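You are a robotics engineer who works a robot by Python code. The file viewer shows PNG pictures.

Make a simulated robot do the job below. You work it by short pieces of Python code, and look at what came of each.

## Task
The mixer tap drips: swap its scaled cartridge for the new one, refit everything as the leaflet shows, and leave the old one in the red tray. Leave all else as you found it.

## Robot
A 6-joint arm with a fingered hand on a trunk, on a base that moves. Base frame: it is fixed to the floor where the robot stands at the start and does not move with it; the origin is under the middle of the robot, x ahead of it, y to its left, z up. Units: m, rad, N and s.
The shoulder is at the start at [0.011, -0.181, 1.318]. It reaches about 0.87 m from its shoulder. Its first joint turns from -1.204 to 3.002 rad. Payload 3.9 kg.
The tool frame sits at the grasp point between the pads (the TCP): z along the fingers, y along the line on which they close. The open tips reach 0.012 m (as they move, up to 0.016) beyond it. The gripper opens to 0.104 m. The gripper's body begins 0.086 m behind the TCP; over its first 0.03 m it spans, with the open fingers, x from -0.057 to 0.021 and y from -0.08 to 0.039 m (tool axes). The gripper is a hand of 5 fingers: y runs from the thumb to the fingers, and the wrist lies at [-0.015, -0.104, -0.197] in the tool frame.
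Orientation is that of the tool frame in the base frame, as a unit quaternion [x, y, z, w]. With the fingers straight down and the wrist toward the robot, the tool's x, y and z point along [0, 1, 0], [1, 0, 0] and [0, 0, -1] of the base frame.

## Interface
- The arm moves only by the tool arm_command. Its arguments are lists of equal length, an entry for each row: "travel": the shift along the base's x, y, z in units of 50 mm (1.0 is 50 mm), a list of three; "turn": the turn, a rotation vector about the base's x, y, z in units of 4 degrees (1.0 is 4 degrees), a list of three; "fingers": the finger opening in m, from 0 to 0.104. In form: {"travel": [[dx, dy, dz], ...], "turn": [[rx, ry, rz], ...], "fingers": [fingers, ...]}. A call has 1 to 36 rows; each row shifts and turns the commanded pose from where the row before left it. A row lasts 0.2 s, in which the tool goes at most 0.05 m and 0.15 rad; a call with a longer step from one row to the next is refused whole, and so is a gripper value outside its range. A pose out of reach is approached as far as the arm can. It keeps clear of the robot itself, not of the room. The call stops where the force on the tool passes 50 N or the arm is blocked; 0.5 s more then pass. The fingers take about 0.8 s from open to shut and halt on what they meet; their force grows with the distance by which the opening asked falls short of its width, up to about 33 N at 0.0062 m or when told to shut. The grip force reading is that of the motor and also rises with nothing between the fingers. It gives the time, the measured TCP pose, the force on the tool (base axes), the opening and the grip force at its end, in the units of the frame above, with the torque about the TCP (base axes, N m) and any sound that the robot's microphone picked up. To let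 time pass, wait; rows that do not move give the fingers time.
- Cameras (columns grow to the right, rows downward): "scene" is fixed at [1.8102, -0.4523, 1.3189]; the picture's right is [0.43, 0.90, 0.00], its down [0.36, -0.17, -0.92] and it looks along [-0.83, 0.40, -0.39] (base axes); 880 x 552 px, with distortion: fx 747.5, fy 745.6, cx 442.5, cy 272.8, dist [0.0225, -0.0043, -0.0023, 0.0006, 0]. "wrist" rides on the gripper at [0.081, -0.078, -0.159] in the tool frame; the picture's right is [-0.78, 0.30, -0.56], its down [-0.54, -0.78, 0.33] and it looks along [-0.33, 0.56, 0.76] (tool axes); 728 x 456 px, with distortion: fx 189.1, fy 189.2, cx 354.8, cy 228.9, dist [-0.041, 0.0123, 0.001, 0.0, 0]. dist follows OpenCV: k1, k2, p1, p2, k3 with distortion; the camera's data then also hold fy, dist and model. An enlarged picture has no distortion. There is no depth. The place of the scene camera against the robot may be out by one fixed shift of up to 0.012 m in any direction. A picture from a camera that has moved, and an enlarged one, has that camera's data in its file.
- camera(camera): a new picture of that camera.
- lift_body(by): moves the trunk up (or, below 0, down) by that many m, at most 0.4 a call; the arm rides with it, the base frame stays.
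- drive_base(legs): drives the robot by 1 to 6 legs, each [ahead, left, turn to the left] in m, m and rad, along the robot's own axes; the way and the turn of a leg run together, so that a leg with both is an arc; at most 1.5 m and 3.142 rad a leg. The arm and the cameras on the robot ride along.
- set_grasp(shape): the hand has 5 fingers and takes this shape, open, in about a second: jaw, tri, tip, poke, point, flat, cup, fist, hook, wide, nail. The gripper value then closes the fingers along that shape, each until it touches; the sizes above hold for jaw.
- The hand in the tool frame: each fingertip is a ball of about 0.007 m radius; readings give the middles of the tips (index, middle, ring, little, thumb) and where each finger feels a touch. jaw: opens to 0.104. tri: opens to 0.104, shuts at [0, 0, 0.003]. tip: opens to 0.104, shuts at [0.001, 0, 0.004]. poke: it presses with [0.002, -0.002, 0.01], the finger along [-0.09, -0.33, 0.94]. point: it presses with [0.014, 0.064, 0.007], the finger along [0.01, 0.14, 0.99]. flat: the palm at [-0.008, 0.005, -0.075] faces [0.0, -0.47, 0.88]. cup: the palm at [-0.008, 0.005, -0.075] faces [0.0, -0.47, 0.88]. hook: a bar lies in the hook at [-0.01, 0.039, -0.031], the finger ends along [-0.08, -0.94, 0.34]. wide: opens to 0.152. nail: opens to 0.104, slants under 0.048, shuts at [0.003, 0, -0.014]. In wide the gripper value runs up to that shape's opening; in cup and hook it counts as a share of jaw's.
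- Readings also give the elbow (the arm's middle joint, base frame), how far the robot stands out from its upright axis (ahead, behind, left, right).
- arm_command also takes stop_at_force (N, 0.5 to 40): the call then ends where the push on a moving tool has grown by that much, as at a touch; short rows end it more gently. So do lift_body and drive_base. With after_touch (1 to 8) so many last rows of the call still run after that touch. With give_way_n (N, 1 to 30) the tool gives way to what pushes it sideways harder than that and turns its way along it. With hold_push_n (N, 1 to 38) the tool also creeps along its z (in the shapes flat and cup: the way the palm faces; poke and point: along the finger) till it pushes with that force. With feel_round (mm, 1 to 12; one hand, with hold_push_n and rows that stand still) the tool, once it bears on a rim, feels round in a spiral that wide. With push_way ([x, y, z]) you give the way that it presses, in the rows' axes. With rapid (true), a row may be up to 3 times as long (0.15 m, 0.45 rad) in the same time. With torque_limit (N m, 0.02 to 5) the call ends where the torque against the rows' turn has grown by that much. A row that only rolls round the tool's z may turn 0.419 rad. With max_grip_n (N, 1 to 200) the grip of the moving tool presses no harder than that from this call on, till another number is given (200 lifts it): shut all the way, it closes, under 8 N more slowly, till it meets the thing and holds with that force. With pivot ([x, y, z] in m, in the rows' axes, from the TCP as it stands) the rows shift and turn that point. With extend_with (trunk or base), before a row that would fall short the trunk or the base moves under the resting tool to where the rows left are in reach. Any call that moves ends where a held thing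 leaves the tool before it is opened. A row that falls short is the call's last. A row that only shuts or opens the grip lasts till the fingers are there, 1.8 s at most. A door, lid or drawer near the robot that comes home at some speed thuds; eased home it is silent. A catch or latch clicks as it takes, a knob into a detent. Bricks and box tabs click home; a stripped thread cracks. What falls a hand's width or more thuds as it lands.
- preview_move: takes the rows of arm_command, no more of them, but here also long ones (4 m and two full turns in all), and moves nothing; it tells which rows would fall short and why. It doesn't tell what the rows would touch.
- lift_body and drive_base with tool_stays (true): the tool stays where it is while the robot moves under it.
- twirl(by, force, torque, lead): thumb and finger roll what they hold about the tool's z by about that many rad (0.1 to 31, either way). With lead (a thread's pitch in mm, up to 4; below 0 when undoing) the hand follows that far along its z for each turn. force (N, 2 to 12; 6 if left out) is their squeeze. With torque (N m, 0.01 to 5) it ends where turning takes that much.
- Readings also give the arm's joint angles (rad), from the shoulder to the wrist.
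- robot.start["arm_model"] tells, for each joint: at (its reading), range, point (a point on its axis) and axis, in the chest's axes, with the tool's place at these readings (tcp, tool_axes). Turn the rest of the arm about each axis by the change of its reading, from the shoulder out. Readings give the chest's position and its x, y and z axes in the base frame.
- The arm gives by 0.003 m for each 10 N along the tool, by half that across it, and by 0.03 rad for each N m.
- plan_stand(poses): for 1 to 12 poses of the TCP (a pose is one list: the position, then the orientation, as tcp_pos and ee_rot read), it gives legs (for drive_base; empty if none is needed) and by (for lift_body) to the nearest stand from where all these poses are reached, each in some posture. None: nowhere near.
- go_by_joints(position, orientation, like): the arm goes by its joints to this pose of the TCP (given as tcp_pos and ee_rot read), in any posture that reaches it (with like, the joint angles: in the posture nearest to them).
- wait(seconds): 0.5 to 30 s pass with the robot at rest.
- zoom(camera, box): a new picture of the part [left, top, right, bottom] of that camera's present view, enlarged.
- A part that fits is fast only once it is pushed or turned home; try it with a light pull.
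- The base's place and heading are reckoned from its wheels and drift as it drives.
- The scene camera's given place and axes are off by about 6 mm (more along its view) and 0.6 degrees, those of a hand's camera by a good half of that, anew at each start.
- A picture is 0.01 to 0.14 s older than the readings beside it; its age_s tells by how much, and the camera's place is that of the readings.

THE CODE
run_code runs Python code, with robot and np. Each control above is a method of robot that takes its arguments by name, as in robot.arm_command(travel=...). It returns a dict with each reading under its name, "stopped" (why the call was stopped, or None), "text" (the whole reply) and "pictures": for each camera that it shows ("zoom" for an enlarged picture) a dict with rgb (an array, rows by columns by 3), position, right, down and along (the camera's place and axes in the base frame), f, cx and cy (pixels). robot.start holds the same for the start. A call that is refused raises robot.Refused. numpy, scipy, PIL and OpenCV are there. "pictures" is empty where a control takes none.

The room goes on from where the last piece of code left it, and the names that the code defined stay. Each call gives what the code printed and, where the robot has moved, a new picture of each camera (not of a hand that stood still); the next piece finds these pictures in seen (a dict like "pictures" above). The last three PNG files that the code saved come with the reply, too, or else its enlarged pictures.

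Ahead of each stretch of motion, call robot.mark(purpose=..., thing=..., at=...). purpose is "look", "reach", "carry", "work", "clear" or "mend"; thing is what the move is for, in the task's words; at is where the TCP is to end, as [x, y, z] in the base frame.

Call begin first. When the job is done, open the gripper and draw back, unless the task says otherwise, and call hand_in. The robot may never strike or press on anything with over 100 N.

Request:
begin()

```text
The code runs in /workdir/runs/start0.
clock: 0.0
tcp_pos: [0.4394, -0.4067, 1.0654]
ee_rot: [0.707, 0.707, 0.0, -0.001]
force: [0.3, -0.5, 0.7]
ft_torque: [0.0, 0.0, -0.01]
gripper_width: 0.1038
grasp_force: 0.0
shape: jaw
fingertips: [[0.0067, 0.0586, 0.0033], [-0.0113, 0.059, 0.0041], [-0.028, 0.0592, -0.0006], [-0.0437, 0.0574, -0.0184], [-0.0001, -0.059, 0.0014]]
joint angles: [-0.197, 1.475, 0.0, 2.145, 0.96, -0.935, 0.738]
elbow: [0.032, -0.5079, 1.2839]
trunk travel left (down, up): [-0.42, 0.037]
robot x, y, heading: [0.0016, 0.0021, 0.002]
stands out: [0.516, 0.284, 0.284, 0.586]
chest position: [-0.0287, -0.005, 1.3173]
chest axes: [[1.0, 0.0, -0.0045], [0.0, 1.0, 0.0039], [0.0045, -0.0039, 1.0]]
at 0 s; pictures: scene, wrist
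```

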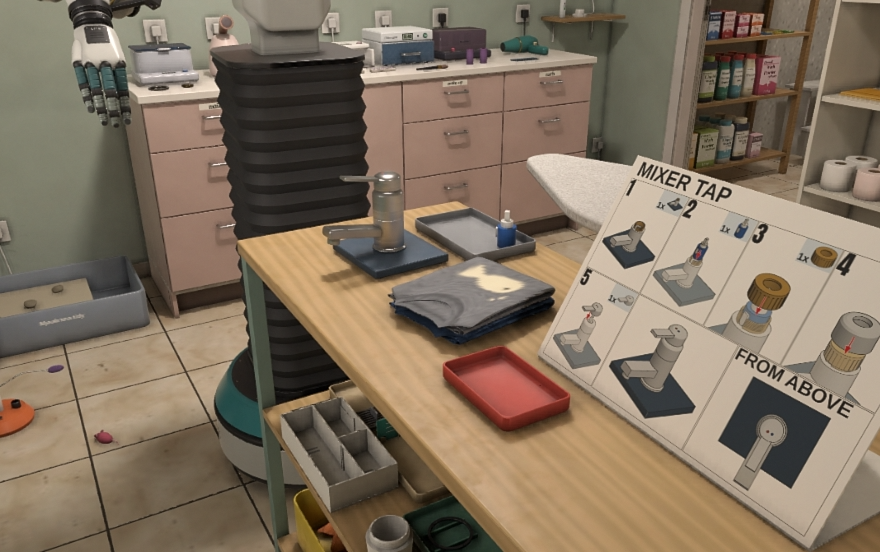

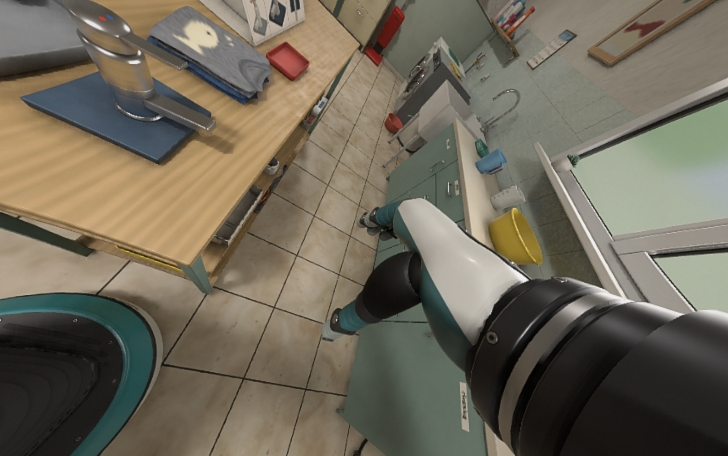

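```python
from PIL import Image
import json
print({k:(v if k not in ('pictures',) else None) for k,v in robot.start.items()})
for c,p in robot.start['pictures'].items():
    print(c,{k:v for k,v in p.items() if k!='rgb'})
def save(p,name):
    Image.fromarray(np.asarray(p['rgb']).astype('uint8')).save(name)
def Z(cam,box,name):
    r=robot.zoom(camera=cam,box=box); p=r['pictures']['zoom']; save(p,name); return p
z1=Z('scene',[540,150,880,400],'l1.png')
z2=Z('scene',[540,270,880,530],'l2.png')
z3=Z('scene',[310,150,550,300],'t.png')
print({k:v for k,v in z3.items() if k!='rgb'}, z3['rgb'].shape)
```

```text
{'stopped': None, 'text': 'clock: 0.0\ntcp_pos: [0.4394, -0.4067, 1.0654]\nee_rot: [0.707, 0.707, 0.0, -0.001]\nforce: [0.3, -0.5, 0.7]\nft_torque: [0.0, 0.0, -0.01]\ngripper_width: 0.1038\ngrasp_force: 0.0\nshape: jaw\nfingertips: [[0.0067, 0.0586, 0.0033], [-0.0113, 0.059, 0.0041], [-0.028, 0.0592, -0.0006], [-0.0437, 0.0574, -0.0184], [-0.0001, -0.059, 0.0014]]\njoint angles: [-0.197, 1.475, 0.0, 2.145, 0.96, -0.935, 0.738]\nelbow: [0.032, -0.5079, 1.2839]\ntrunk travel left (down, up): [-0.42, 0.037]\nrobot x, y, heading: [0.0016, 0.0021, 0.002]\nstands out: [0.516, 0.284, 0.284, 0.586]\nchest position: [-0.0287, -0.005, 1.3173]\nchest axes: [[1.0, 0.0, -0.0045], [0.0, 1.0, 0.0039], [0.0045, -0.0039, 1.0]]', 'clock': 0.0, 'tcp_pos': [0.4394, -0.4067, 1.0654], 'ee_rot': [0.707, 0.707, 0.0, -0.001], 'force': [0.3, -0.5, 0.7], 'ft_torque': [0.0, 0.0, -0.01], 'gripper_width': 0.1038, 'grasp_force': 0.0, 'shape': 'jaw', 'fingertips': [[0.0067, 0.0586, 0.0033], [-0.0113, 0.059, 0.0041], [-0.028, 0.0592, -0.0006], [-0.0437, 0.0574, -0.0184], [-0.0001, -0.059, 0.0014]], 'joint angles': [-0.197, 1.475, 0.0, 2.145, 0.96, -0.935, 0.738], 'elbow': [0.032, -0.5079, 1.2839], 'trunk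 travel left (down, up)': [-0.42, 0.037], 'robot x, y, heading': [0.0016, 0.0021, 0.002], 'stands out': [0.516, 0.284, 0.284, 0.586], 'chest position': [-0.0287, -0.005, 1.3173], 'chest axes': [[1.0, 0.0, -0.0045], [0.0, 1.0, 0.0039], [0.0045, -0.0039, 1.0]], 'pictures': None, 'arm_model': {'at': [-0.19705, 1.47515, 0.0, 2.14571, 0.95958, -0.93532, 0.7374], 'range': [[-1.15192, 2.96706], [-0.40143, 2.56563], [0.0, 0.0], [0.03491, 2.51327], [-2.86234, 2.86234], [-2.00713, 2.00713], [-3.00197, 3.00197]], 'point': [[0.0398, -0.1064, 0.0015], [0.0398, -0.1761, 0.0018], [0.038, -0.275, -0.0072], [0.0629, -0.5057, -0.0338], [0.1592, -0.4782, -0.0504], [0.3639, -0.4123, -0.0487], [0.3972, -0.4125, -0.0925]], 'axis': [[0.0, -1.0, 0.0039], [-0.9807, 0.0008, 0.1956], [0.0, 0.0, 0.0], [0.1947, -0.0917, 0.9766], [0.8332, 0.5409, -0.1153], [0.5356, -0.7373, 0.4116], [0.6053, -0.0047, -0.796]], 'slides': [False, False, False, False, False, False, False], 'tcp': [0.4692, -0.3985, -0.2456], 'tool_axes': [[-0.0005, 1.0, -0.0063], [1.0, 0.0006, 0.0043], [0.0043, -0.0063, -1.0]]}}
scene {'position': array([ 1.8102, -0.4523,  1.3189]), 'right': array([0.4339, 0.901 , 0.    ]), 'down': array([ 0.3556, -0.1712, -0.9188]), 'along': array([-0.8278,  0.3987, -0.3946]), 'f': 747.5, 'cx': 442.5, 'cy': 272.8, 'fy': 745.6, 'dist': array([ 0.0225, -0.0043, -0.0023,  0.0006,  0.    ]), 'model': 'radial', 'age_s': 0.057}
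wrist {'position': array([ 0.362 , -0.3267,  1.2239]), 'right': array([ 0.2967, -0.777 ,  0.5552]), 'down': array([-0.777 , -0.5345, -0.3326]), 'along': array([ 0.5551, -0.3327, -0.7623]), 'f': 189.1, 'cx': 354.8, 'cy': 228.9, 'fy': 189.2, 'dist': array([-0.041 ,  0.0123,  0.001 ,  0.    ,  0.    ]), 'model': 'radial', 'age_s': 0.029}
{'position': array([ 1.8102, -0.4523,  1.3189]), 'right': array([0.4339, 0.901 , 0.    ]), 'down': array([ 0.3556, -0.1712, -0.9188]), 'along': array([-0.8278,  0.3987, -0.3946]), 'f': 2729.4, 'cx': 485.7, 'cy': 448.6, 'age_s': 0.057} (548, 880, 3)
at 0 s; pictures: l1.png, l2.png, t.png
```

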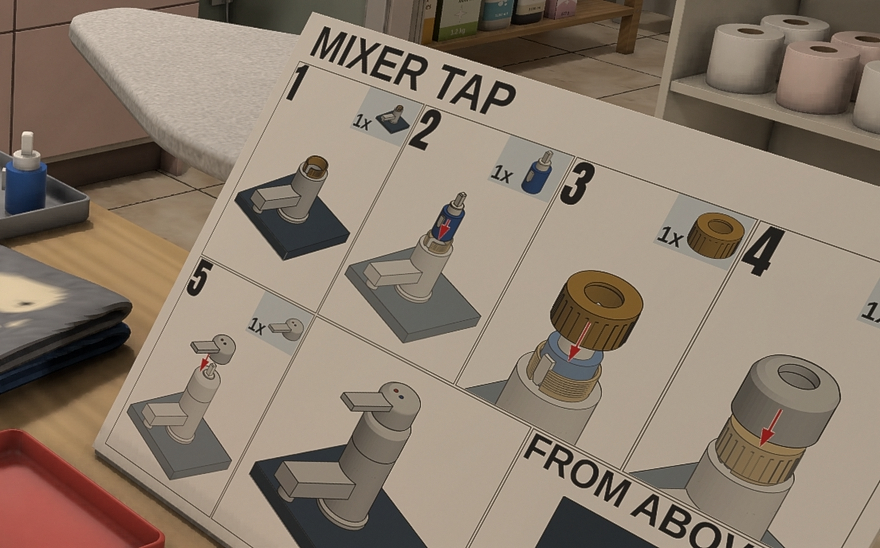

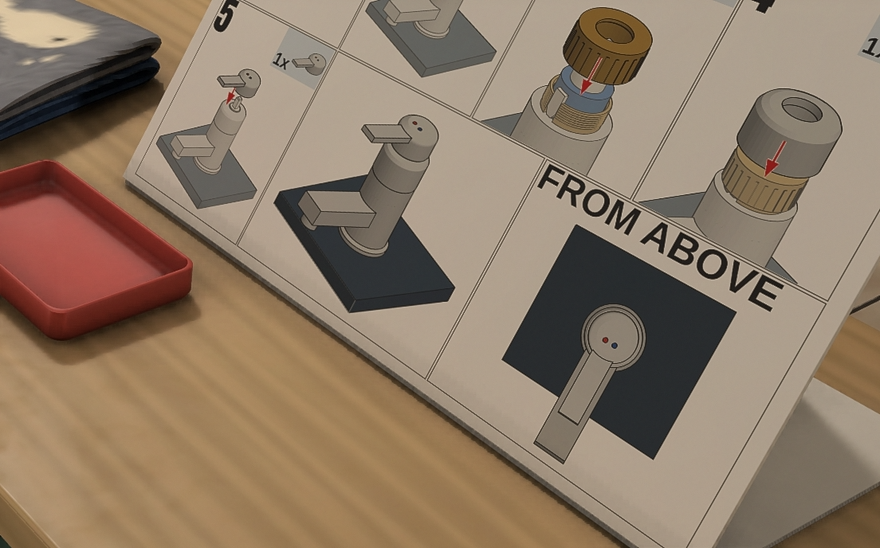

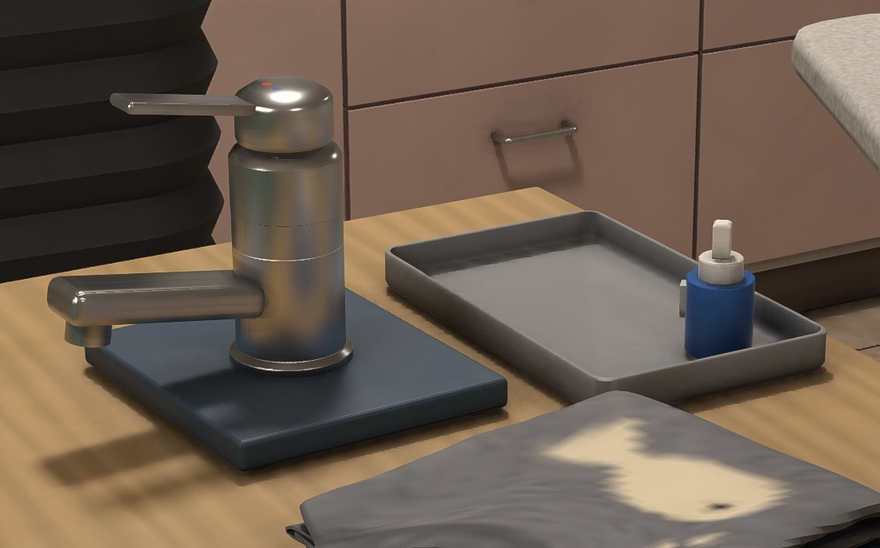

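```python
a=Z('scene',[600,190,740,310],'l1.png')
b=Z('scene',[690,245,830,350],'l2.png')
c=Z('scene',[545,275,685,375],'l3.png')
```

```text
at 0 s; pictures: l1.png, l2.png, l3.png
```

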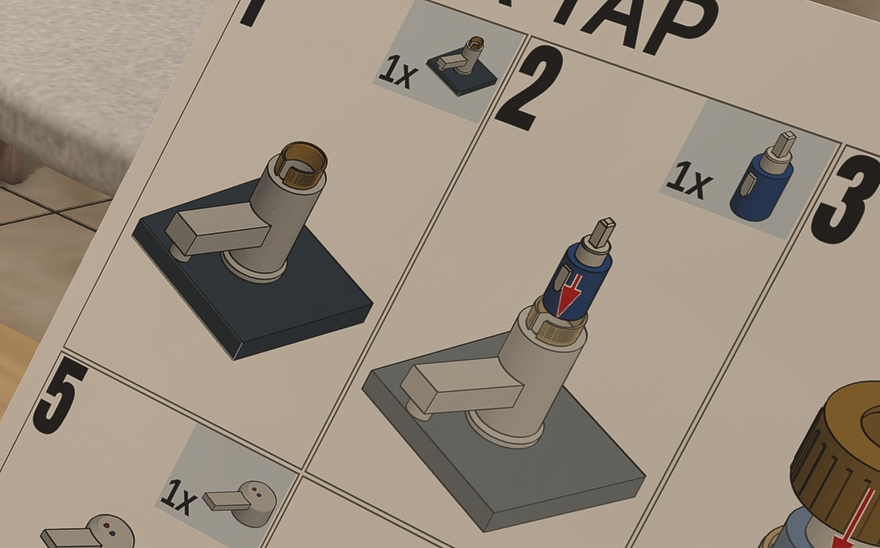

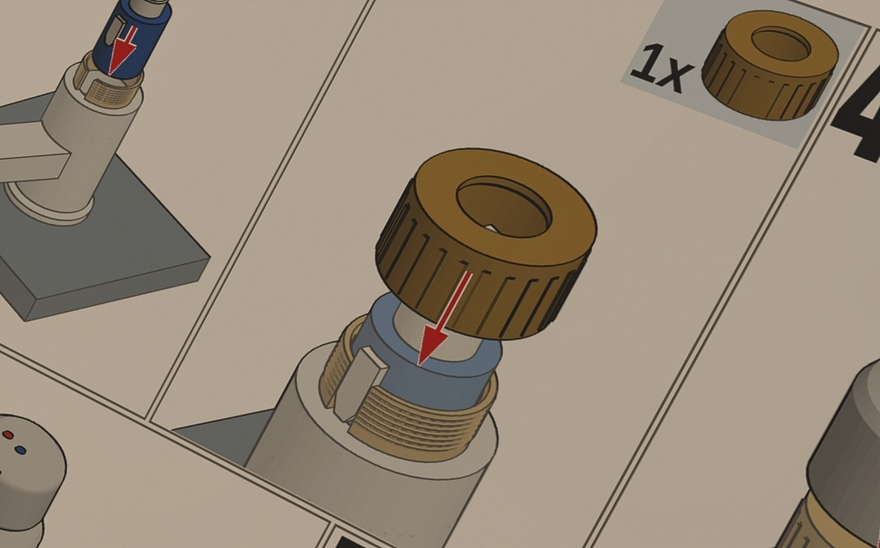

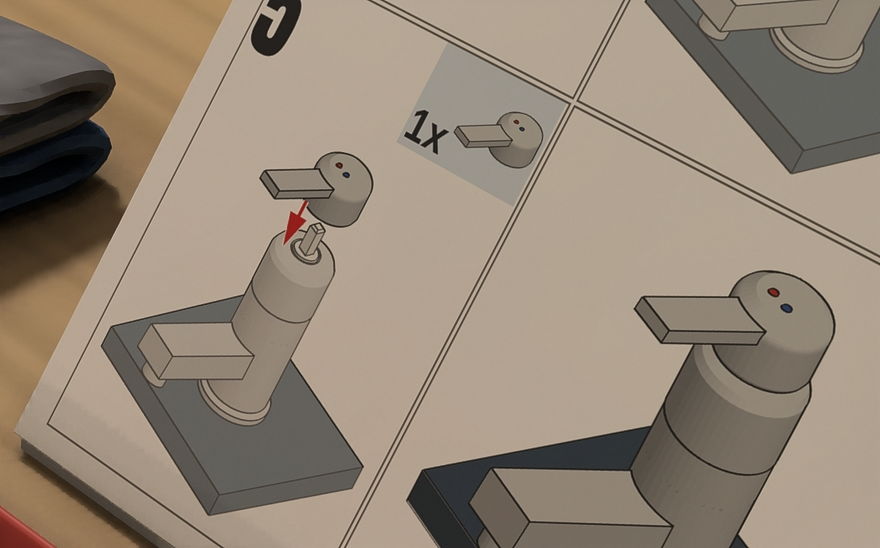

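```python
zt=Z('scene',[315,160,455,290],'t1.png')
zc=Z('scene',[440,190,560,265],'t2.png')
zw=Z('wrist',[0,0,260,170],'t3.png')
for p in (zt,zc,zw): print({k:v for k,v in p.items() if k!='rgb'}, p['rgb'].shape)
```

```text
{'position': array([ 1.8102, -0.4523,  1.3189]), 'right': array([0.4339, 0.901 , 0.    ]), 'down': array([ 0.3556, -0.1712, -0.9188]), 'along': array([-0.8278,  0.3987, -0.3946]), 'f': 3148.3, 'cx': 682.1, 'cy': 475.5, 'age_s': 0.057} (548, 880, 3)
{'position': array([ 1.8102, -0.4523,  1.3189]), 'right': array([0.4339, 0.901 , 0.    ]), 'down': array([ 0.3556, -0.1712, -0.9188]), 'along': array([-0.8278,  0.3987, -0.3946]), 'f': 5452.7, 'cx': 20.8, 'cy': 604.7, 'age_s': 0.057} (548, 880, 3)
{'position': array([ 0.362 , -0.3267,  1.2239]), 'right': array([ 0.2967, -0.777 ,  0.5552]), 'down': array([-0.777 , -0.5345, -0.3326]), 'along': array([ 0.5551, -0.3327, -0.7623]), 'f': 479.4, 'cx': 931.6, 'cy': 602.8, 'age_s': 0.029} (453, 728, 3)
at 0 s; pictures: t1.png, t2.png, t3.png
```

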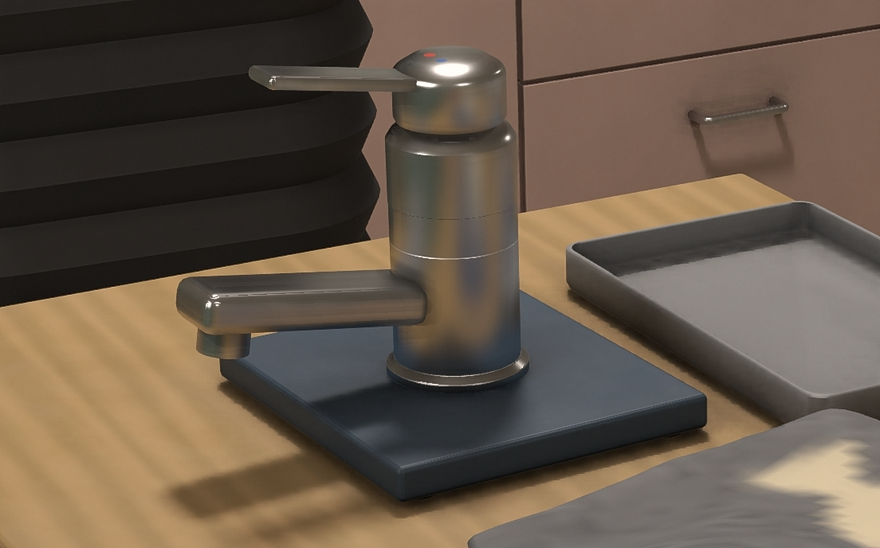

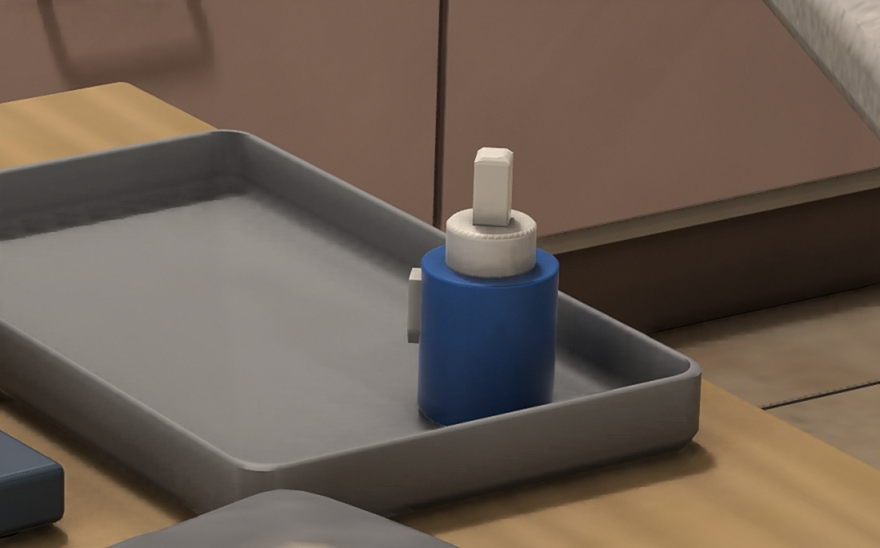

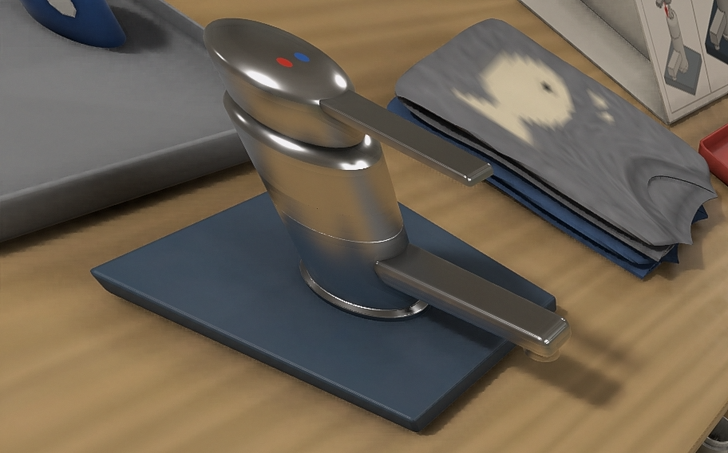

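```python
import cv2
from scipy.spatial.transform import Rotation as Rot
from scipy.optimize import least_squares
np.set_printoptions(precision=4,suppress=True)
def ray(p,uv):
    u,v=uv
    if 'dist' in p and p.get('dist') is not None:
        K=np.array([[p['f'],0,p['cx']],[0,p.get('fy',p['f']),p['cy']],[0,0,1.]])
        x,y=cv2.undistortPoints(np.array([[[u,v]]],float),K,np.array(p['dist'],float))[0,0]
    else:
        x=(u-p['cx'])/p['f']; y=(v-p['cy'])/p['f']
    d=np.array(p['along'])+x*np.array(p['right'])+y*np.array(p['down'])
    return np.array(p['position'],float),d/np.linalg.norm(d)
def proj(p,X):
    X=np.atleast_2d(X)-np.array(p['position'])
    c=np.stack([X@np.array(p['right']),X@np.array(p['down']),X@np.array(p['along'])],1)
    if 'dist' in p and p.get('dist') is not None:
        K=np.array([[p['f'],0,p['cx']],[0,p.get('fy',p['f']),p['cy']],[0,0,1.]])
        return cv2.projectPoints(c,np.zeros(3),np.zeros(3),K,np.array(p['dist'],float))[0][:,0]
    return np.stack([p['cx']+p['f']*c[:,0]/c[:,2],p['cy']+p['f']*c[:,1]/c[:,2]],1)
def tri(*obs):
    A=np.zeros((3,3));b=np.zeros(3);rs=[]
    for p,uv in obs:
        o,d=ray(p,uv);M=np.eye(3)-np.outer(d,d);A+=M;b+=M@o;rs.append((o,M))
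    X=np.linalg.solve(A,b)
    return X,[round(float(np.linalg.norm(M@(X-o))),4) for o,M in rs]
def onz(p,uv,z):
    o,d=ray(p,uv);return o+d*(z-o[2])/d[2]
for n,a,b in [('red',(429,56),(285,62)),('blue',(441,60),(302,57)),('plate+x-y',(402,470),(554,298)),('plate-x-y',(220,358),(418,417)),('lever tip+x',(270,72),(492,166)),('lever tip -x',(252,68),(470,178)),('spout +x',(212,298),(567,317))]:
    print(n,tri((zt,a),(zw,b)))
zw2=Z('wrist',[140,0,340,125],'t3.png')
zs2=Z('scene',[420,320,600,450],'t2.png')
```

```text
red (array([0.6136, 0.0006, 0.954 ]), [0.0092, 0.0092])
blue (array([0.6234, 0.002 , 0.9544]), [0.0096, 0.0096])
plate+x-y (array([ 0.7069, -0.056 ,  0.8128]), [0.0111, 0.0111])
plate-x-y (array([ 0.5455, -0.0787,  0.8109]), [0.0089, 0.0089])
lever tip+x (array([ 0.6373, -0.0785,  0.9626]), [0.0107, 0.0107])
lever tip -x (array([ 0.6203, -0.08  ,  0.9607]), [0.0099, 0.0099])
spout +x (array([ 0.6461, -0.1118,  0.8764]), [0.0101, 0.0101])
at 0 s; pictures: t3.png, t2.png
```

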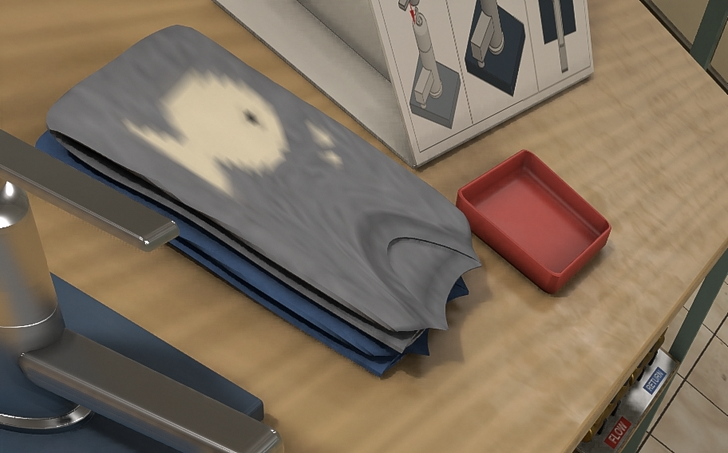

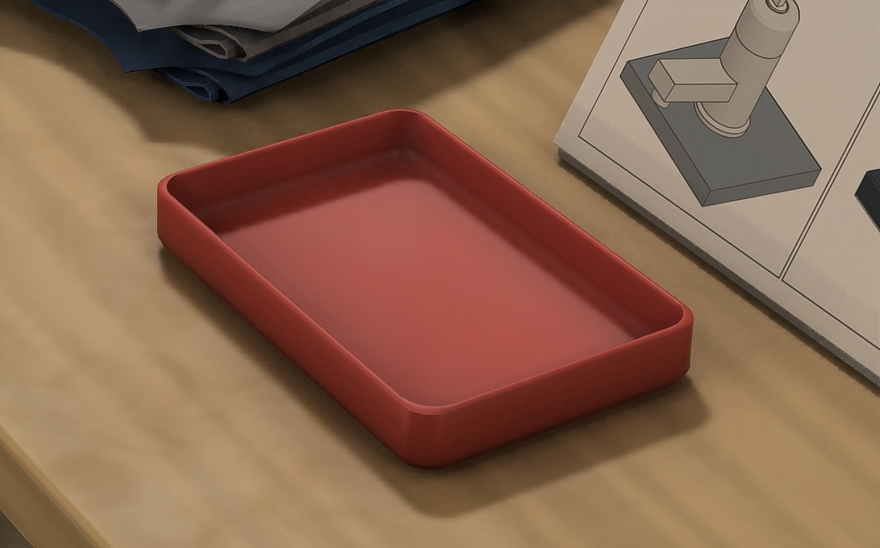

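```python
zh=Z('scene',[30,50,170,140],'h1.png')
zh2=Z('wrist',[300,180,480,350],'h2.png')
def pose(r): return np.array(r['tcp_pos']),Rot.from_quat(r['ee_rot'])
P0,R0=pose(robot.start)
tips=P0+R0.apply(np.array(robot.start['fingertips']))
print(tips); print(proj(zh,tips)); print(proj(zh2,tips))
zw3=Z('wrist',[0,150,300,340],'h3.png')
```

```text
[[ 0.498  -0.4     1.062 ]
 [ 0.4984 -0.418   1.0612]
 [ 0.4986 -0.4347  1.0659]
 [ 0.4968 -0.4504  1.0837]
 [ 0.3804 -0.4068  1.0641]]
[[545.5714 447.4646]
 [473.093  457.1506]
 [401.2149 445.4663]
 [322.5752 381.4491]
 [487.5768 363.8585]]
[[285.4051 101.9559]
 [314.1567 123.3263]
 [346.9538 138.7041]
 [397.9087 147.6333]
 [203.6365 383.6817]]
at 0 s; pictures: h1.png, h2.png, h3.png
```

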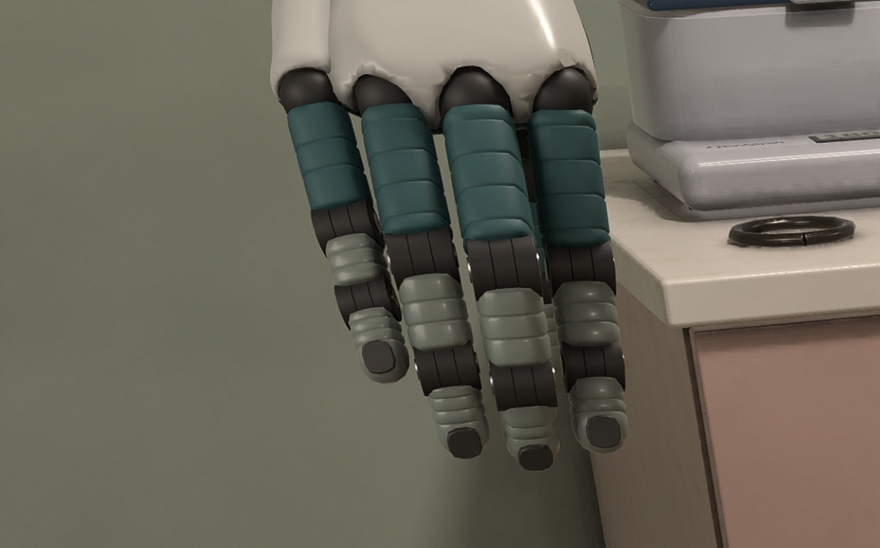

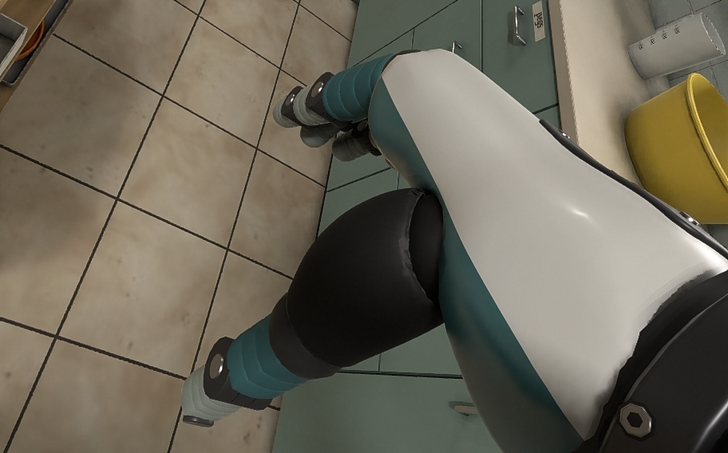

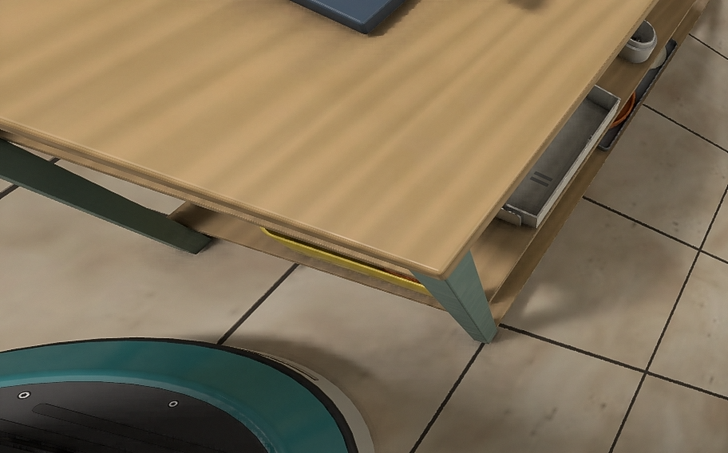

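```python
zs3=Z('scene',[220,190,400,300],'h1.png')
zs4=Z('scene',[400,190,560,290],'h2.png')
zw4=Z('wrist',[0,0,140,88],'h3.png')
```

```text
at 0 s; pictures: h1.png, h2.png, h3.png
```

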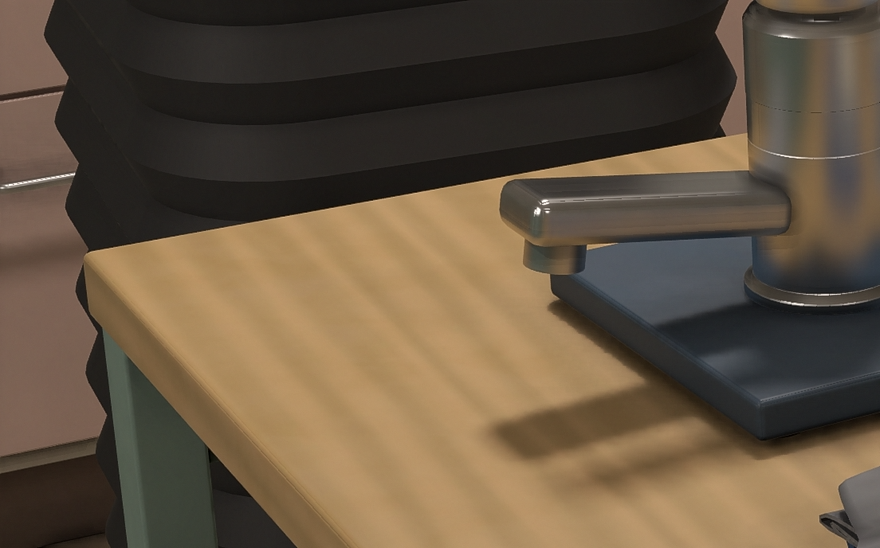

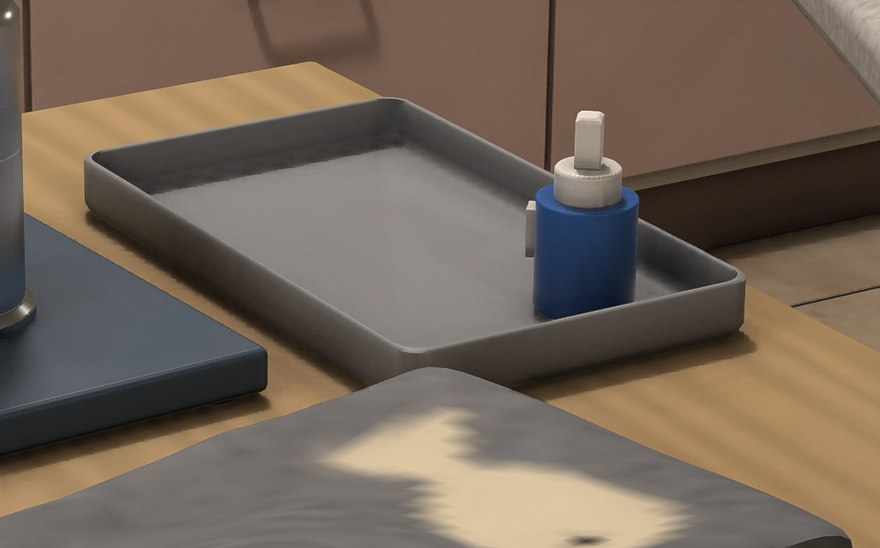

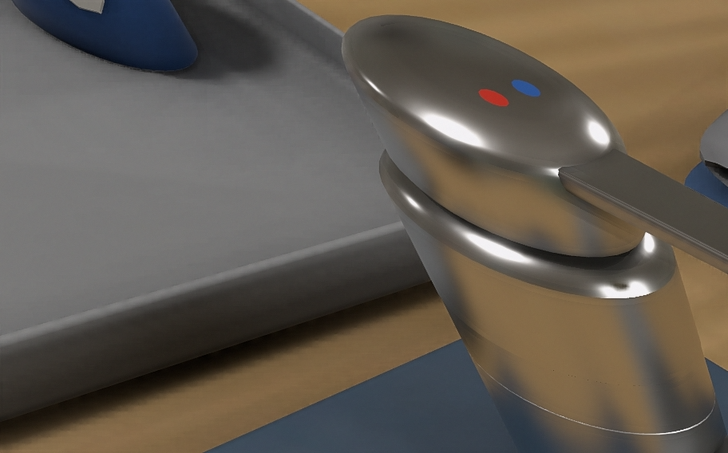

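```python
def corr(p,par,cam):
    q=dict(p)
    if cam=='scene':
        dp=par[0:3]; dR=Rot.from_rotvec(par[3:6])
    else:
        Rc=np.stack([p['right'],p['down'],p['along']],1)
        dp=Rc@par[6:9]; dR=Rot.from_rotvec(Rc@par[9:12])
    q['position']=np.array(p['position'])+dp
    for k in('right','down','along'): q[k]=dR.apply(np.array(p[k]))
    return q
feat={
 'red':[('scene',zt,(429,56),1.5),('wrist',zw4,(493.5,97.5),1.5)],
 'blue':[('scene',zt,(441,60),2),('wrist',zw4,(526,88),1.5)],
 'p+-':[('scene',zt,(402,470),2),('wrist',zw,(555,298),2)],
 'p--':[('scene',zt,(220,357),3),('wrist',zw,(418,418),2)],
 'p++':[('scene',zt,(707,395),2)],
 'p-+':[('wrist',zw,(90,270),2)],
 'tab--':[('scene',zs3,(86,254),3),('wrist',zw3,(441,276),3)],
 'rt--':[('scene',zs2,(160,180),5),('wrist',zw2,(554,280),3)],
 'rt+-':[('scene',zs2,(424,413),5),('wrist',zw2,(609,227),3)],
 'rt++':[('scene',zs2,(692,315),5),('wrist',zw2,(526,150),3)],
 'rt-+':[('scene',zs2,(408,109),5),('wrist',zw2,(457,195),3)],
 'leaf':[('scene',zs2,(555,143),3),('wrist',zw2,(417,164),3)],
}
known=[('scene',zh,(600,426),tips[0],4),('scene',zh,(531,444),tips[1],4),('scene',zh,(460,432),tips[2],4),('scene',zh,(383,358),tips[3],4),
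       ('wrist',zh2,(289,110),tips[0],5),('wrist',zh2,(200,400),tips[4],10)]
sig=np.array([.008]*3+[.0075]*3+[.003]*3+[.004]*3)
def solve(feat,known,extra=None,par0=None):
    names=list(feat)
    X0=[]
    for n in names:
        o=[(p,uv) for c,p,uv,s in feat[n]]
        X0.append(tri(*o)[0] if len(o)>1 else onz(*o[0],0.81))
    def res(x):
        par=x[:12];X={n:x[12+3*i:15+3*i] for i,n in enumerate(names)}
        r=list(par/sig)
        for n in names:
            for c,p,uv,s in feat[n]: r+=list((proj(corr(p,par,c),X[n])[0]-uv)/s)
        for c,p,uv,Xk,s in known: r+=list((proj(corr(p,par,c),Xk)[0]-uv)/s)
        if extra: r+=extra(X,par)
        return np.array(r)
    s=least_squares(res,np.r_[np.zeros(12),np.ravel(X0)],x_scale=0.01)
    C=np.linalg.inv(s.jac.T@s.jac)
    return s.x[:12],{n:s.x[12+3*i:15+3*i] for i,n in enumerate(names)},s,np.sqrt(np.diag(C))
def extra(X,par):
    r=[(X[a][2]-X['p+-'][2])/.0005 for a in('p--','p++','p-+')]
    r+=[(X[a][2]-X['rt--'][2])/.001 for a in('rt+-','rt++','rt-+')]
    r+=list((X['p++']+X['p--']-X['p+-']-X['p-+'])[:2]/.001)
    r+=[(X['red'][2]-X['blue'][2])/.0005]
    return r
par,X,s,sd=solve(feat,known,extra)
print(par,s.cost); 
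for i,n in enumerate(X): print(n,X[n],sd[12+3*i:15+3*i])
print(s.fun.round(1))
```

```text
[-0.0017 -0.0087 -0.007  -0.004   0.0025  0.0038 -0.0009 -0.0033 -0.001
  0.0039 -0.0016 -0.0004] 9.782383189787527
red [ 0.6092 -0.008   0.9552] [0.0025 0.0023 0.0021]
blue [ 0.6191 -0.0068  0.9553] [0.0026 0.0024 0.0021]
p+- [ 0.7052 -0.0628  0.8132] [0.0031 0.0024 0.0025]
p-- [ 0.5438 -0.0861  0.8131] [0.0025 0.0023 0.0025]
p++ [0.6825 0.0852 0.8131] [0.0035 0.0033 0.0026]
p-+ [0.5209 0.0621 0.8132] [0.0027 0.0031 0.0026]
tab-- [ 0.4079 -0.2372  0.7974] [0.0027 0.0019 0.0025]
rt-- [ 1.0354 -0.0944  0.8154] [0.0049 0.0031 0.0031]
rt+- [ 1.1808 -0.0826  0.8153] [0.0052 0.0034 0.0032]
rt++ [1.1723 0.0116 0.8155] [0.0052 0.0038 0.0032]
rt-+ [ 1.0291 -0.0011  0.8155] [0.0048 0.0034 0.0031]
leaf [1.0468 0.0448 0.8007] [0.0047 0.0036 0.0034]
[-0.2 -1.1 -0.9 -0.5  0.3  0.5 -0.3 -1.1 -0.3  1.  -0.4 -0.1  0.1 -0.2
  0.   0.  -0.2  0.5 -0.  -0.1 -0.3  1.1 -0.5 -0.2  0.7 -1.4  0.3  0.6
  0.1 -0.6  0.2 -0.  -0.4  0.1 -0.5 -0.5 -0.4  0.3 -0.3 -0.7 -0.  -0.1
  0.2 -0.2  0.   0.1 -0.1  0.1  0.   0.1 -0.1  0.1  0.1 -0.1  0.1  0.3
  0.8  0.8  0.  -1.2 -0.1 -1.1 -0.4  1.4 -0.2  0.2  0.8 -0.5 -0.3 -0.3
  0.  -0.1  0.1  0.1  0.2 -0.2 -0.1]
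at 0 s; pictures: none, as the robot has not moved
```

```python
from PIL import ImageDraw
def C(p,cam=None):
    if cam is None: cam='scene' if abs(p['position'][0]-1.8102)<1e-3 else 'wrist'
    return corr(p,par,cam)
def vdist(p,uv,c):
    o,d=ray(p,uv); n=np.array([-d[1],d[0]]); n/=np.linalg.norm(n)
    return (np.array(c[:2])-o[:2])@n
def edges(p,pts):
    return pts
def circ(c,r,z,n=90):
    t=np.linspace(0,2*np.pi,n);return np.stack([c[0]+r*np.cos(t),c[1]+r*np.sin(t),np.full(n,z)],1)
def overlay(p,curves,name,scale=1,dots=False):
    im=Image.fromarray(np.asarray(p['rgb']).astype('uint8'))
    if scale!=1: im=im.resize((int(im.width*scale),int(im.height*scale)),Image.LANCZOS)
    d=ImageDraw.Draw(im);q=C(p)
    for i,cv in enumerate(curves):
        uv=(proj(q,cv)+.5)*scale-.5
        col=['red','lime','cyan','yellow','magenta','orange'][i%6]
        if len(uv)==1: d.ellipse([uv[0,0]-2,uv[0,1]-2,uv[0,0]+2,uv[0,1]+2],outline=col)
        else:
            for u in uv: d.point(tuple(u),fill=col)
    im.save(name)
c=np.array([0.6131,-0.0004])
for n,p,uvs in [('body s',zt,[(388,200),(519,200)]),('head s',zt,[(392,100),(506,90)]),('body w',zw4,[(432,283),(700,345)]),('head w',zw4,[(365,112),(640,180)])]:
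    print(n,[vdist(C(p),uv,c) for uv in uvs])
def zat(p,uv,c,r=0):
    # height where ray hits the near side of a vertical cylinder
    o,d=ray(p,uv); h=np.linalg.norm(d[:2]); t=((np.array(c[:2])-o[:2])@d[:2])/h**2
    m=np.linalg.norm(o[:2]+t*d[:2]-c[:2]); t-=np.sqrt(max(r*r-m*m,0))/h
    return o+t*d
for n,uv,r in [('seam low',(455,259),.028),('seam up',(455,219),.028),('dome shoulder',(452,153),.028),('head bottom',(450,134),.024),('head shoulder',(450,84),.024),('flange',(458,387),.031)]:
    print(n,zat(C(zt),uv,c,r))
for n,a,b in [('lever tip+x',(270,72),(492,166)),('lever tip -x',(252,68),(470,178)),('spout +x',(212,298),(567,317))]:
    print(n,tri((C(zt),a),(C(zw),b)))
print('grey tray',[onz(C(zs4),uv,0.818) for uv in [(86,158),(392,97),(746,275),(410,352)]])
print('cart bottom front',onz(C(zc),(486,430),0.801), onz(C(zw4),(150,70),0.801))
print([ (uv,onz(C(zw4),uv,0.801)) for uv in [(20,10),(70,47),(120,65),(170,71),(198,58)]])
```

```text
body s [np.float64(-0.028098872276417674), np.float64(0.027458783045673483)]
head s [np.float64(-0.024616017355394364), np.float64(0.02322148365997963)]
body w [np.float64(-0.027202338453983867), np.float64(0.027944584971670284)]
head w [np.float64(-0.02364461395702501), np.float64(0.025766176996874526)]
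seam low [ 0.639  -0.011   0.8754]
seam up [ 0.6392 -0.0105  0.893 ]
dome shoulder [ 0.6391 -0.0107  0.9217]
head bottom [ 0.6352 -0.0098  0.9287]
head shoulder [ 0.6354 -0.0092  0.95  ]
flange [ 0.6416 -0.0127  0.8189]
lever tip+x (array([ 0.6332, -0.0859,  0.9635]), [0.001, 0.001])
lever tip -x (array([ 0.6166, -0.0875,  0.9617]), [0.0003, 0.0003])
spout +x (array([ 0.6443, -0.1184,  0.8772]), [0.0002, 0.0002])
grey tray [array([0.4942, 0.1024, 0.818 ]), array([0.4807, 0.2366, 0.818 ]), array([0.7052, 0.2554, 0.818 ]), array([0.7173, 0.1199, 0.818 ])]
cart bottom front [0.6821 0.2059 0.801 ] [0.6623 0.1973 0.801 ]
[((20, 10), array([0.6525, 0.221 , 0.801 ])), ((70, 47), array([0.6513, 0.2075, 0.801 ])), ((120, 65), array([0.6568, 0.2   , 0.801 ])), ((170, 71), array([0.6668, 0.1963, 0.801 ])), ((198, 58), array([0.6787, 0.1998, 0.801 ]))]
at 0 s; pictures: none, as the robot has not moved
```

```python
def ortho(p,z,xr,yr,res,name=None):
    xs=np.arange(xr[1],xr[0],-res); ys=np.arange(yr[1],yr[0],-res)
    XX,YY=np.meshgrid(xs,ys,indexing='ij')
    P=np.stack([XX.ravel(),YY.ravel(),np.full(XX.size,z)],1)
    q=C(p); D=P-q['position']; dep=D@q['along']
    x=D@q['right']/dep; y=D@q['down']/dep
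    if 'dist' in q:
        k1,k2,p1,p2,k3=q['dist']; r2=x*x+y*y; f=1+k1*r2+k2*r2*r2
        x,y=x*f+2*p1*x*y+p2*(r2+2*x*x), y*f+p1*(r2+2*y*y)+2*p2*x*y
    u=q['cx']+q['f']*x; v=q['cy']+q.get('fy',q['f'])*y
    u[dep<0.01]=-1
    im=cv2.remap(np.asarray(p['rgb']).astype('uint8'),u.reshape(XX.shape).astype('float32'),v.reshape(XX.shape).astype('float32'),cv2.INTER_CUBIC)
    return im
def grid(im,xr,yr,res,step):
    I=Image.fromarray(im);d=ImageDraw.Draw(I)
    for x in np.arange(np.ceil(xr[0]/step)*step,xr[1],step):
        v=(xr[1]-x)/res; d.line([0,v,I.width,v],fill=(0,255,255),width=1) if False else None
        d.text((2,v-5),'%.3g'%round(x,3),fill='yellow')
        for y in np.arange(np.ceil(yr[0]/step)*step,yr[1],step):
            u=(yr[1]-y)/res; d.line([u-3,v,u+3,v],fill='cyan'); d.line([u,v-3,u,v+3],fill='cyan')
    for y in np.arange(np.ceil(yr[0]/step)*step,yr[1],step):
        d.text(((yr[1]-y)/res-8,2),'%.3g'%round(y,3),fill='yellow')
    return I
S0=robot.start['pictures']['scene'];W0=robot.start['pictures']['wrist']
xr,yr=(-0.8,1.8),(-1.8,0.4)
a=grid(ortho(W0,0,xr,yr,.004),xr,yr,.004,.2);b=grid(ortho(S0,0,xr,yr,.004),xr,yr,.004,.2)
Image.fromarray(np.hstack([a,b])).save('f.png')
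xr,yr=(0.3,1.6),(-0.4,0.5)
a=grid(ortho(W0,0.798,xr,yr,.0016),xr,yr,.0016,.1);b=grid(ortho(S0,0.798,xr,yr,.0016),xr,yr,.0016,.1)
Image.fromarray(np.hstack([a,b])).save('g.png')
def Rdown(yaw):  # yaw = direction of tool y in base
    return Rot.from_euler('z',yaw)*Rot.from_matrix(np.array([[0,1,0],[1,0,0],[0,0,-1.]]).T)
for yaw in (0,45,98):
    q=list(Rdown(np.radians(yaw)).as_quat())
    poses=[[0.613,0,0.94]+q,[0.613,0,1.02]+q,[0.667,0.213,0.83]+q,[1.08,-0.05,0.83]+q]
    r=robot.plan_stand(poses=poses); print(yaw,r['text'])
```

```text
0 legs: None
by: None
45 legs: None
by: None
98 legs: None
by: None
at 0 s; pictures: scene, wrist, f.png, g.png
```

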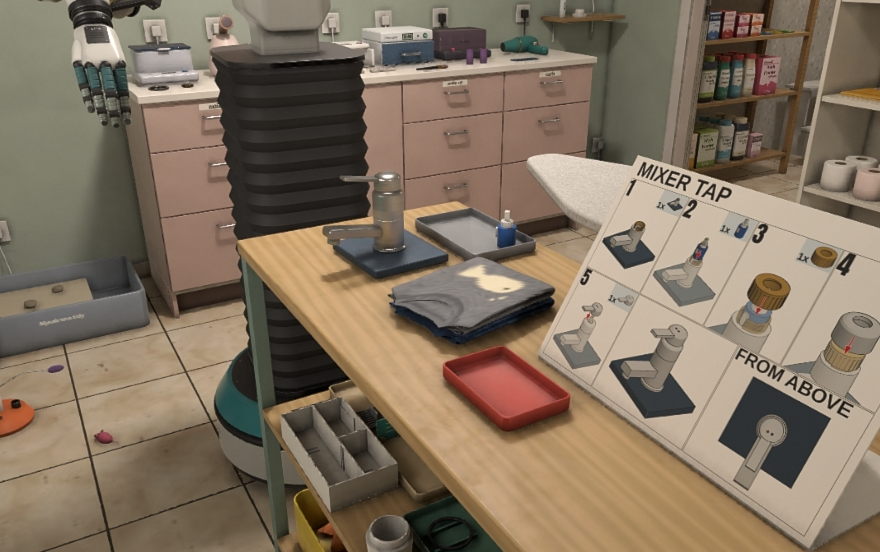

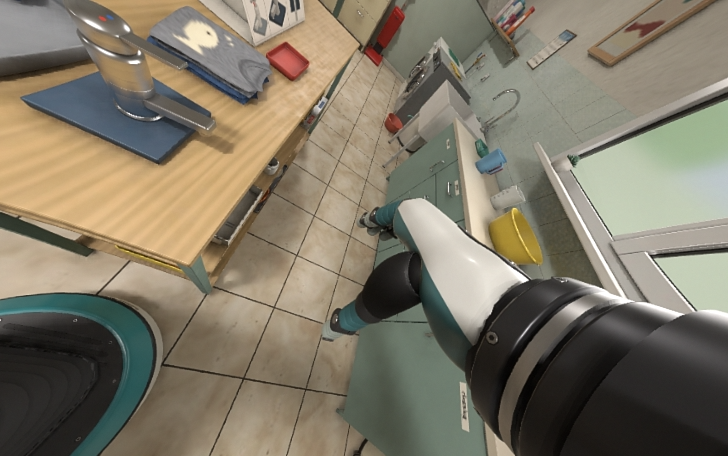

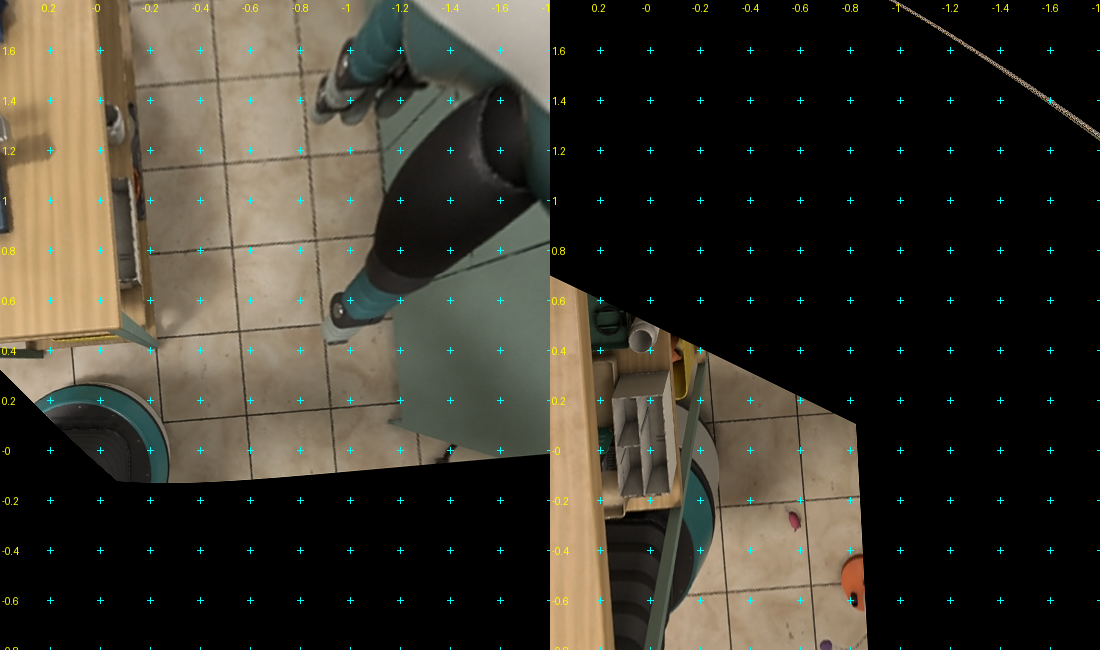

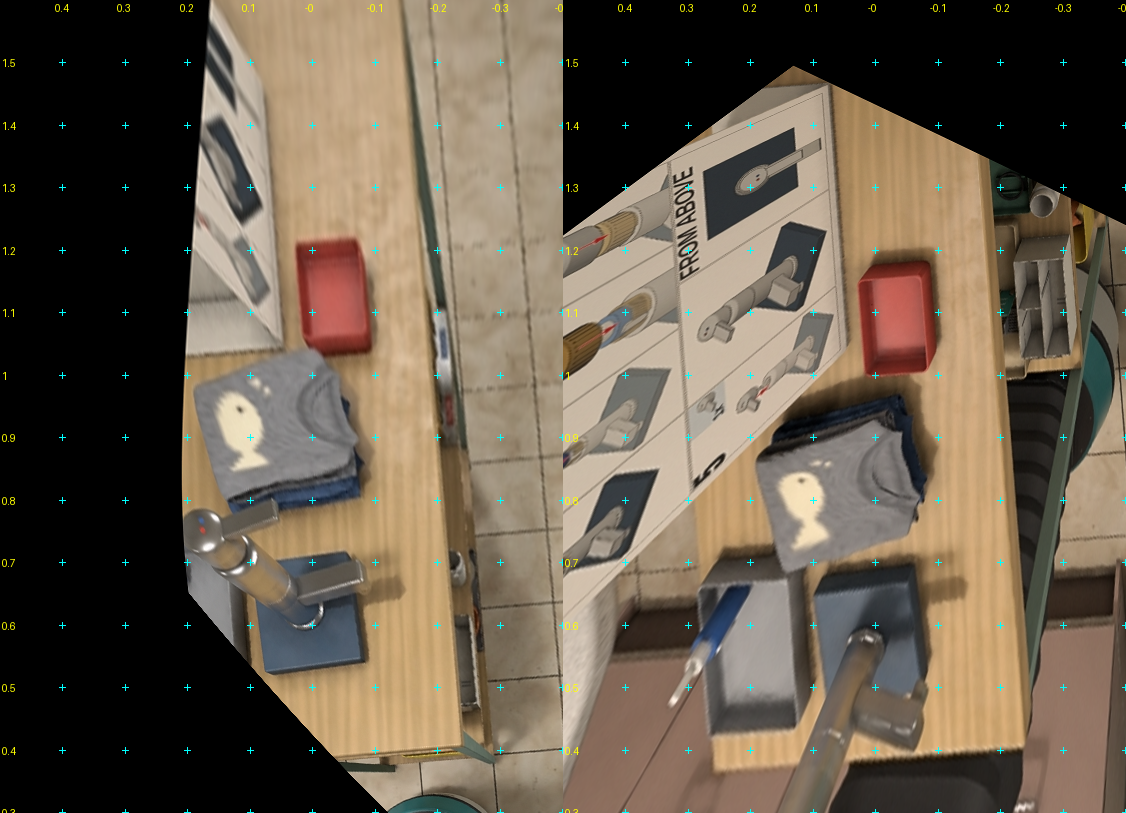

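```python
AM=robot.start['arm_model']
at=np.array(AM['at']);rng=np.array(AM['range']);pts=np.array(AM['point']);axs=np.array(AM['axis'])
act=[0,1,3,4,5,6]
def rv(a,t):
    a=a/np.linalg.norm(a);K=np.array([[0,-a[2],a[1]],[a[2],0,-a[0]],[-a[1],a[0],0]]);return np.eye(3)+np.sin(t)*K+(1-np.cos(t))*K@K
T0=np.array(AM['tool_axes']).T
def fk(q):
    R=np.eye(3);t=np.zeros(3);J=[];
    for k,i in enumerate(act):
        p=R@pts[i]+t;a=R@axs[i];J.append((p,a))
        Ri=rv(axs[i],q[k]-at[i]); t=R@(pts[i]-Ri@pts[i])+t; R=R@Ri
    P=R@np.array(AM['tcp'])+t
    return P,R@T0,J
lo,hi=rng[act,0],rng[act,1]
def ik(P,R,q0):
    q=np.array(q0,float)
    for it in range(60):
        p,r,J=fk(q); e=np.r_[P-p,Rot.from_matrix(R@r.T).as_rotvec()*.3]
        if np.linalg.norm(e)<1e-4: break
        Jm=np.stack([np.r_[np.cross(a,p-o),a*.3] for o,a in J],1)
        dq=Jm.T@np.linalg.solve(Jm@Jm.T+1e-4*np.eye(6),e); dq*=min(1,.4/np.abs(dq).max())
        q=np.clip(q+dq,lo,hi)
    return q,np.linalg.norm(e),J
def ikw(P,yaw,stand,q0=None,R=None):
    xb,yb,h,zc=stand; Rb=rv(np.array([0,0,1.]),h); o=np.array([xb,yb,zc])+Rb@np.array([-0.0303,-0.007,0])
    Rw=Rdown(yaw).as_matrix() if R is None else R
    q,e,J=ik(Rb.T@(np.array(P)-o),Rb.T@Rw,at[act] if q0 is None else q0)
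    return q,e,Rb@J[2][0]+o
def okyaws(P,stand):
    out=[]
    for yaw in range(-60,241,15):
        q,e,el=ikw(P,np.radians(yaw),stand)
        if e<1e-3 and np.min(np.minimum(q-lo,hi-q))>0.15 and q[2]>0.45 and abs(q[4])>0.2: out.append(yaw)
    return (out[0],out[-1],len(out)) if out else None
targets={'tap':[.613,0,.9],'taphi':[.613,0,1.0],'new':[.667,.213,.84],'tray':[.54,.17,.82],'red':[1.08,-.045,.84]}
for st in [(0,0,0,1.317),(0.05,0,0,1.2),(0.03,0.1,0.3,1.2)]+[(xb,-0.545,np.radians(h),zc) for xb in(0.55,0.65,0.75) for h in (100,120,140) for zc in (1.2,)]:
    print(np.round(st,2),{k:okyaws(v,st) for k,v in targets.items()})
```

```text
[0.   0.   0.   1.32] {'tap': None, 'taphi': None, 'new': None, 'tray': None, 'red': None}
[0.05 0.   0.   1.2 ] {'tap': None, 'taphi': None, 'new': None, 'tray': None, 'red': None}
[0.03 0.1  0.3  1.2 ] {'tap': None, 'taphi': None, 'new': None, 'tray': None, 'red': None}
[ 0.55 -0.55  1.75  1.2 ] {'tap': None, 'taphi': None, 'new': None, 'tray': None, 'red': (-15, 150, 10)}
[ 0.55 -0.55  2.09  1.2 ] {'tap': (90, 135, 4), 'taphi': (90, 150, 5), 'new': None, 'tray': None, 'red': (165, 165, 1)}
[ 0.55 -0.55  2.44  1.2 ] {'tap': (240, 240, 1), 'taphi': (30, 30, 1), 'new': (0, 150, 11), 'tray': (150, 195, 4), 'red': None}
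[ 0.65 -0.55  1.75  1.2 ] {'tap': None, 'taphi': None, 'new': None, 'tray': None, 'red': (30, 165, 10)}
[ 0.65 -0.55  2.09  1.2 ] {'tap': None, 'taphi': None, 'new': None, 'tray': None, 'red': (195, 210, 2)}
[ 0.65 -0.55  2.44  1.2 ] {'tap': (60, 225, 5), 'taphi': (210, 225, 2), 'new': (120, 165, 4), 'tray': None, 'red': None}
[ 0.75 -0.55  1.75  1.2 ] {'tap': None, 'taphi': None, 'new': None, 'tray': None, 'red': (45, 180, 9)}
[ 0.75 -0.55  2.09  1.2 ] {'tap': None, 'taphi': None, 'new': None, 'tray': None, 'red': (210, 225, 2)}
[ 0.75 -0.55  2.44  1.2 ] {'tap': (120, 195, 4), 'taphi': (105, 165, 5), 'new': None, 'tray': None, 'red': None}
at 0 s; pictures: none, as the robot has not moved
```

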